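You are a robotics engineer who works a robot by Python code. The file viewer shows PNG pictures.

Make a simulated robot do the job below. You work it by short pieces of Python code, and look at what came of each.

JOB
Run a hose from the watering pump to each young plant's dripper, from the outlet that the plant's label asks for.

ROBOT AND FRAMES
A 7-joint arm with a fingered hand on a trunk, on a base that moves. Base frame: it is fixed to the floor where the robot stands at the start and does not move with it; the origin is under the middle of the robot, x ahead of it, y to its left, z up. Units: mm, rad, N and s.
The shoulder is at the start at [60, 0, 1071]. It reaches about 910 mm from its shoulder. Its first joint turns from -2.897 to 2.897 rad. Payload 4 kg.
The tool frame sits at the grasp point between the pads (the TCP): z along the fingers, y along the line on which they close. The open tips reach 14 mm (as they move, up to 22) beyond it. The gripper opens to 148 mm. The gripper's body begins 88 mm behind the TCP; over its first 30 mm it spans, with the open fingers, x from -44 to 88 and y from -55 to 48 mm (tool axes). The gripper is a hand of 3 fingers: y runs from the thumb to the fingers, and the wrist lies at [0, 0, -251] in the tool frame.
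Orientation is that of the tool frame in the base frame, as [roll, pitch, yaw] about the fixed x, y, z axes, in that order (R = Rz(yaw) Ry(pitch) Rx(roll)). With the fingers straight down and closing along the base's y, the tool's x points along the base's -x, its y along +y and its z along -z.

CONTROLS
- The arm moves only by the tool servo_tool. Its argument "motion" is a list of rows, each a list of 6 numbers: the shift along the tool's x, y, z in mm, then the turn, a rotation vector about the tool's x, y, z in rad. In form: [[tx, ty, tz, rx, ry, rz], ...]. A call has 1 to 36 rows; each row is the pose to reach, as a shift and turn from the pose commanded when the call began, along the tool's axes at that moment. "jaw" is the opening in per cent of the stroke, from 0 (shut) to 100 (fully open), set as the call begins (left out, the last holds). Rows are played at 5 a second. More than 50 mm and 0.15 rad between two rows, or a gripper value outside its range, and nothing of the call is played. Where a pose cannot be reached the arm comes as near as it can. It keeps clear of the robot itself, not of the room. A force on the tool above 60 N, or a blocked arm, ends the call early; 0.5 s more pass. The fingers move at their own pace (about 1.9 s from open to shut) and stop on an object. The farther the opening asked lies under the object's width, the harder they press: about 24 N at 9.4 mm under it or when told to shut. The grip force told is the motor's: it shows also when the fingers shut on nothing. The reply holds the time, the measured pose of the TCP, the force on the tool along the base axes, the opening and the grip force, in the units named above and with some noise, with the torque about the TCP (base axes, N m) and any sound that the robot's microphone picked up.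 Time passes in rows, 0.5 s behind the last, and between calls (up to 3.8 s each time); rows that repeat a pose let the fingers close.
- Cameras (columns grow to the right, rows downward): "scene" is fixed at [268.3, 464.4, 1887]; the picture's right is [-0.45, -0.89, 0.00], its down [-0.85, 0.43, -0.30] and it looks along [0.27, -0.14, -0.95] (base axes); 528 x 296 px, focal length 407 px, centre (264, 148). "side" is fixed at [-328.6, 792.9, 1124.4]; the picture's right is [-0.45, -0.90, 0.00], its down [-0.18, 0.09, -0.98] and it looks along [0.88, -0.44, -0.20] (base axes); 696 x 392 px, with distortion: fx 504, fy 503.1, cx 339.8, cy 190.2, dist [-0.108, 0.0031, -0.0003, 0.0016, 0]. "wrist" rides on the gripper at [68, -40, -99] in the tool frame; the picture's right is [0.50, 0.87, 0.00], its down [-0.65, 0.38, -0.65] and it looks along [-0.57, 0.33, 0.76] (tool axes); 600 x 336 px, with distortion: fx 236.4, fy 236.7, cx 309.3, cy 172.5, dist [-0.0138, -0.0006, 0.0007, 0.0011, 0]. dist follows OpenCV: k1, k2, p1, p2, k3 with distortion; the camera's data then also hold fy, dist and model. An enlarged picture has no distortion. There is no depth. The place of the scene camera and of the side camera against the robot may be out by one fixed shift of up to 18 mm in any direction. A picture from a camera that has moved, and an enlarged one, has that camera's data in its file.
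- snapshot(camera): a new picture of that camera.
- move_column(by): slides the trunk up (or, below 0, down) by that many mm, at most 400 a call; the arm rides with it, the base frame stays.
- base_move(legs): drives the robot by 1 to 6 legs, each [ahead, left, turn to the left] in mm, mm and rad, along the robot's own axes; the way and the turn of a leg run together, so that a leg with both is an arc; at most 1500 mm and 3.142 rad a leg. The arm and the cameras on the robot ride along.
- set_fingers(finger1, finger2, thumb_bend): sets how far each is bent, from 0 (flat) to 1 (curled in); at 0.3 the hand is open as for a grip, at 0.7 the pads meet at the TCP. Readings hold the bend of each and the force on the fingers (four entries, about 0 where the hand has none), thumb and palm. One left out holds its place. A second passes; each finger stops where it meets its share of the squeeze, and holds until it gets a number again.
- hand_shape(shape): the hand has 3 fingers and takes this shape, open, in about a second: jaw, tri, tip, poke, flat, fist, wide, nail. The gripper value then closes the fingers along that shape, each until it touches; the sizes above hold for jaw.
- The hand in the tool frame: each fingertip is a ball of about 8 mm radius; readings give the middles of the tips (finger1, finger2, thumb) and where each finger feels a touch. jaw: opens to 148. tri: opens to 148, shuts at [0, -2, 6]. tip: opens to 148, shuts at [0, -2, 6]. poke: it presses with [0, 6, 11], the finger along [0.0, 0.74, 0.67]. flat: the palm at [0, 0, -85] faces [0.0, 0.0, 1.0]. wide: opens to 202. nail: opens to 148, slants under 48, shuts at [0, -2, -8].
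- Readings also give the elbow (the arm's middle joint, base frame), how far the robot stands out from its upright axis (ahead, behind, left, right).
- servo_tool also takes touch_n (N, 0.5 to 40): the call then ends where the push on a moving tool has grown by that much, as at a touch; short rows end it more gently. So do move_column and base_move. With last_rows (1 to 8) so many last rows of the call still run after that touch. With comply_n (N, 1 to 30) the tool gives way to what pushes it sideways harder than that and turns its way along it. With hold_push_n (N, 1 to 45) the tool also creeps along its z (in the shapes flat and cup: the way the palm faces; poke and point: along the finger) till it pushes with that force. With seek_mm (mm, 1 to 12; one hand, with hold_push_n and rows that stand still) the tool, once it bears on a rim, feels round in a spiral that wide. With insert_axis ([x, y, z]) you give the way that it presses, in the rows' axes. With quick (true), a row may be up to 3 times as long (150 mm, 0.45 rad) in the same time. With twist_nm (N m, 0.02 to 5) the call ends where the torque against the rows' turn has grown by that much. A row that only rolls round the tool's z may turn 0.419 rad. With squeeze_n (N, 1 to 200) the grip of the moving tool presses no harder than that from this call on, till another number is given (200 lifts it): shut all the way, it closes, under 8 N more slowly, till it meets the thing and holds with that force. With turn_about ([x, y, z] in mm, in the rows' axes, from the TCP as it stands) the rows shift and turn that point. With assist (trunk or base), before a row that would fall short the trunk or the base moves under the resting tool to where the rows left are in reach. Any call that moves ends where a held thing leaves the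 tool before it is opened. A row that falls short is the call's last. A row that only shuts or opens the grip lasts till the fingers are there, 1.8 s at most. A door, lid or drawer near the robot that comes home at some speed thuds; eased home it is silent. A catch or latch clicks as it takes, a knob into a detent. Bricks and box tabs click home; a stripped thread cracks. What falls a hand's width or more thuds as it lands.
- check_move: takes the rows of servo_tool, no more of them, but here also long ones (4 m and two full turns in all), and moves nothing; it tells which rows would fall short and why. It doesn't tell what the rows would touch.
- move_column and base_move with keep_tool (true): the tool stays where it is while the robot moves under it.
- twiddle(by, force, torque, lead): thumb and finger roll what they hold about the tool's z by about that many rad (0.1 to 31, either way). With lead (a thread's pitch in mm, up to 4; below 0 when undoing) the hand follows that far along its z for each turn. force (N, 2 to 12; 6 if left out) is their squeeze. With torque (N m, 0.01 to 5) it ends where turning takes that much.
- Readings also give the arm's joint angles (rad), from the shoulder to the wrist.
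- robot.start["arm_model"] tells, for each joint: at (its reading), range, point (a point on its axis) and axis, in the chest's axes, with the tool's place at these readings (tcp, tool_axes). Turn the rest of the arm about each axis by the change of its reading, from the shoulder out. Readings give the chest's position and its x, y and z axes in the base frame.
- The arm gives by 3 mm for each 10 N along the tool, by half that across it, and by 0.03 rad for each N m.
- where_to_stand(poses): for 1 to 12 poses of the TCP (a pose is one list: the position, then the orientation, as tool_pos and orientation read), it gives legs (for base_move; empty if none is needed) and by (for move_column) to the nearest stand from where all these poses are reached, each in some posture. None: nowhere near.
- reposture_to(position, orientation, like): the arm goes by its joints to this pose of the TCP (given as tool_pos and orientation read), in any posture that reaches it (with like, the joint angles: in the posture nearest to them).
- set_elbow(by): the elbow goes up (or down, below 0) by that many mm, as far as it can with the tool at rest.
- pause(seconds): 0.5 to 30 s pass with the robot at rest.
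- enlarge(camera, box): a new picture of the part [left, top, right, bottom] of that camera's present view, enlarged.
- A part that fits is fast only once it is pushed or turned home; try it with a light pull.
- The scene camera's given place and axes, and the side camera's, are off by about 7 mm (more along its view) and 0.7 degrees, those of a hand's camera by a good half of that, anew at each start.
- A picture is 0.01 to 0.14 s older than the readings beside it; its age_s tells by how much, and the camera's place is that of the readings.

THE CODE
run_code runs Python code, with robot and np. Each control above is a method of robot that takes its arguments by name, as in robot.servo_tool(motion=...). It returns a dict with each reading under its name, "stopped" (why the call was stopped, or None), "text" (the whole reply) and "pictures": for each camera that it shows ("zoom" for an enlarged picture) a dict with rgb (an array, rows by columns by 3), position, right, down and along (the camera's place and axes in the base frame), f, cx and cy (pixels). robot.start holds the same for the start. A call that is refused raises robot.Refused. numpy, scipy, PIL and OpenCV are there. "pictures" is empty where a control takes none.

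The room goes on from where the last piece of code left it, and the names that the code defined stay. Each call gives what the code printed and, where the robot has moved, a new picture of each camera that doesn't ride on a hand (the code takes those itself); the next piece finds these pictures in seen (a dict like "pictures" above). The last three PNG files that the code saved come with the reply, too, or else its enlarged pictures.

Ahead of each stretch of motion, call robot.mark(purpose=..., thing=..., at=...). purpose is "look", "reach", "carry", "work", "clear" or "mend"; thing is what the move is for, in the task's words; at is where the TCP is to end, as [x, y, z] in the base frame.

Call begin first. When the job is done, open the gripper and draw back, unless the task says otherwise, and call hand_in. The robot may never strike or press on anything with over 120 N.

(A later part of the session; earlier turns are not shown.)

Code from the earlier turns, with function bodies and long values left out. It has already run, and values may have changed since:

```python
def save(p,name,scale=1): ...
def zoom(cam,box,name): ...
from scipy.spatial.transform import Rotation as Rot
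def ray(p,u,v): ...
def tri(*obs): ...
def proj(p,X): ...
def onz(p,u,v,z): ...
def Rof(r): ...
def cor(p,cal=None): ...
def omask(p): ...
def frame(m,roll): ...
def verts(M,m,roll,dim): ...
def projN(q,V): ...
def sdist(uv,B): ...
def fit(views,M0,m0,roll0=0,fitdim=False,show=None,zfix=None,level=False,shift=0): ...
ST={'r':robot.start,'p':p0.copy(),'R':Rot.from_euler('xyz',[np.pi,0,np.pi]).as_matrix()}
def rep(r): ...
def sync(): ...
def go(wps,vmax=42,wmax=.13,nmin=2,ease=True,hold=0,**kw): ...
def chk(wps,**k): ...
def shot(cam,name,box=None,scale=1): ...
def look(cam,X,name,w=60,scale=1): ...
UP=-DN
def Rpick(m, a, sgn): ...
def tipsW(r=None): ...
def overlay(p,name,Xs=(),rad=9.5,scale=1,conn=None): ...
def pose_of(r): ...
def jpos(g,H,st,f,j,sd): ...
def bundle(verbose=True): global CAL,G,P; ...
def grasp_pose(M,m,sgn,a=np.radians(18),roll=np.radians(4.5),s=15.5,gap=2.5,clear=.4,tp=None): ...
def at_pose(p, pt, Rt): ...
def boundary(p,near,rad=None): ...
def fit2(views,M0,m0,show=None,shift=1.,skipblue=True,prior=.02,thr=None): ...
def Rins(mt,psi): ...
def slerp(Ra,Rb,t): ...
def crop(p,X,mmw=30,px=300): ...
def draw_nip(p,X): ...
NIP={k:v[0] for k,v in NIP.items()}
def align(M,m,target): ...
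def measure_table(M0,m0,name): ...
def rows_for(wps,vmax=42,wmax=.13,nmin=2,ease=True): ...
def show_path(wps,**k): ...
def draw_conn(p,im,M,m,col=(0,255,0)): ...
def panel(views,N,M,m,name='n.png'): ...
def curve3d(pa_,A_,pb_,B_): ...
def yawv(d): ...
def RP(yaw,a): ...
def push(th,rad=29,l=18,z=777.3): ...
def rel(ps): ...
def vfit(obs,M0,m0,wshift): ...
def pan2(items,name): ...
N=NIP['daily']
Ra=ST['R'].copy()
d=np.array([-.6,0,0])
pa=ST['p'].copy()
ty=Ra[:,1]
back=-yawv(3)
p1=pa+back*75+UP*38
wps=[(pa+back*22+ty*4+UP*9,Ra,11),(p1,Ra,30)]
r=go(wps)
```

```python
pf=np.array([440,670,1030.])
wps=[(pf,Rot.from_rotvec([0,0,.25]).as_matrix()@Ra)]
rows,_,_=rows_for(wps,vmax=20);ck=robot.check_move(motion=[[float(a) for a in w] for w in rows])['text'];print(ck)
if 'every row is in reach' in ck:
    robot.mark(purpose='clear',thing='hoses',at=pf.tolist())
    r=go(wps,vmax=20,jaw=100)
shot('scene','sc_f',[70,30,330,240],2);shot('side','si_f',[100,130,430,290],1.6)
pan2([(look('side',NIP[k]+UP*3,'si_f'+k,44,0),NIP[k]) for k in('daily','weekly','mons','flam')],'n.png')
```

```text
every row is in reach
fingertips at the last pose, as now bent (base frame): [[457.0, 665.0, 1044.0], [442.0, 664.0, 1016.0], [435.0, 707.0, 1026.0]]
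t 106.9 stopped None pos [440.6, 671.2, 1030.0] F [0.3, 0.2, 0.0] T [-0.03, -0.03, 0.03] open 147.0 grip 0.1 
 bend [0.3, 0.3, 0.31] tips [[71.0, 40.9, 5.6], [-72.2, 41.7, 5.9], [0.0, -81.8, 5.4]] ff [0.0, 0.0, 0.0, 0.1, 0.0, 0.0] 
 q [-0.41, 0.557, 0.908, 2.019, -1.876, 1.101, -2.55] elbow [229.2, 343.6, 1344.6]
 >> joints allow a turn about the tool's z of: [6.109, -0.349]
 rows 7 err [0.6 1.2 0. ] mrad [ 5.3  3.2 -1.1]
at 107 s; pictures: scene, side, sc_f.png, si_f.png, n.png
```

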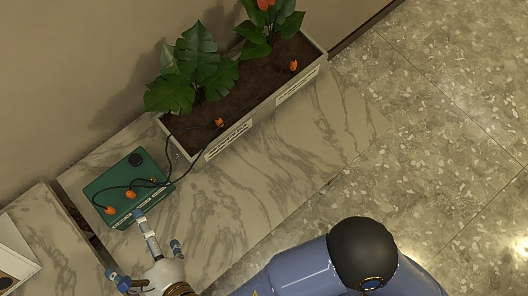

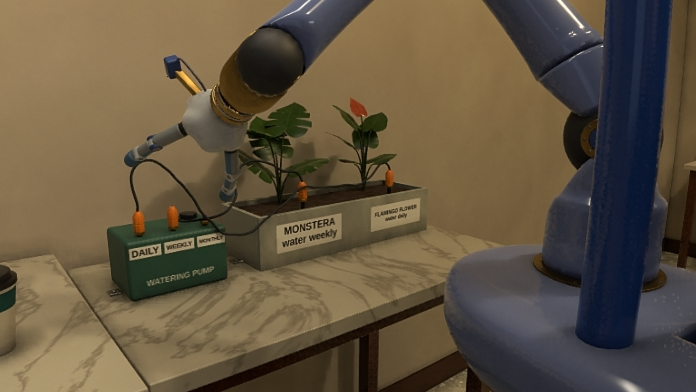

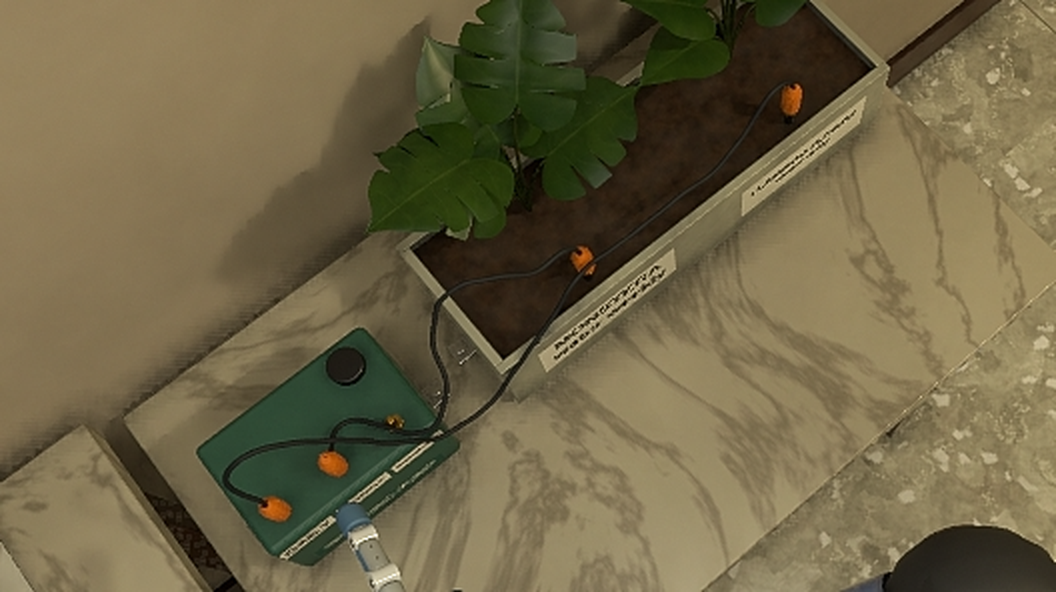

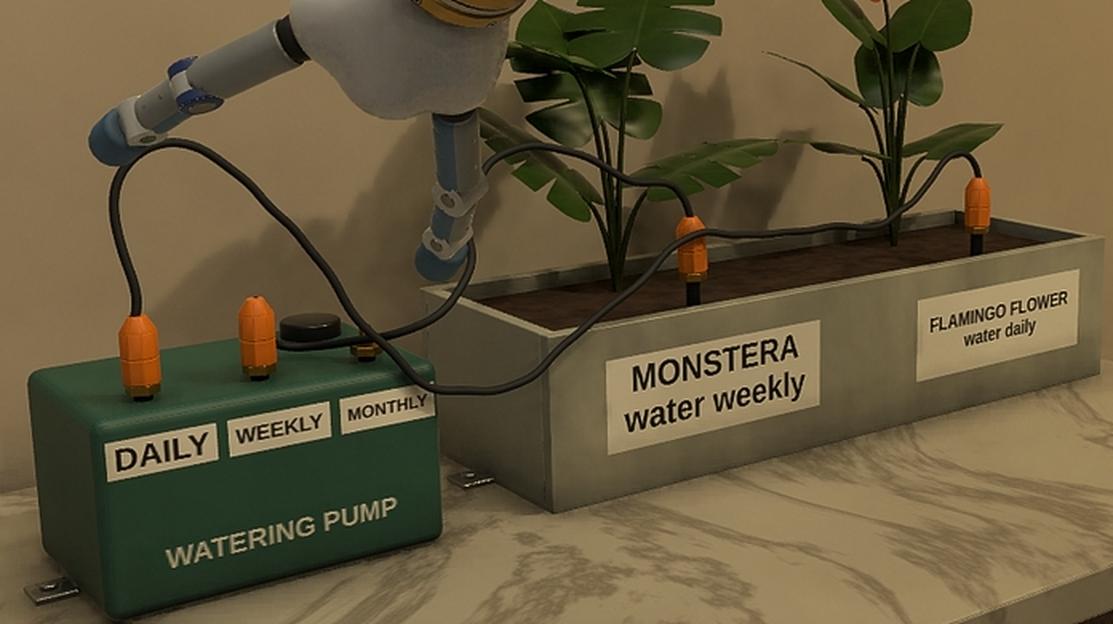

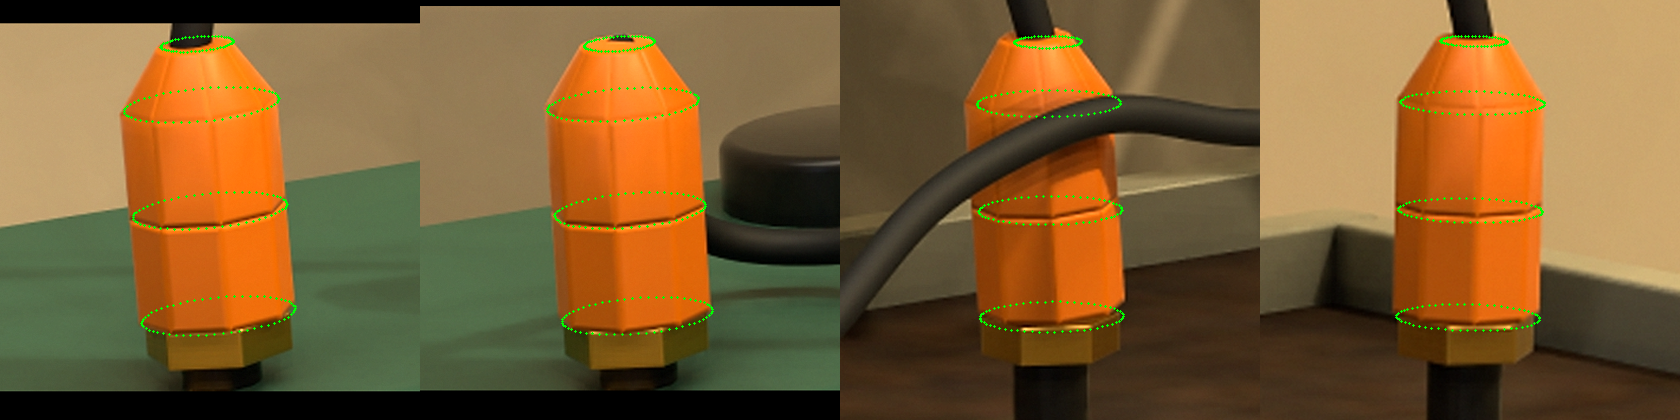

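Request:
hand_in()

```text
Handed in.
```

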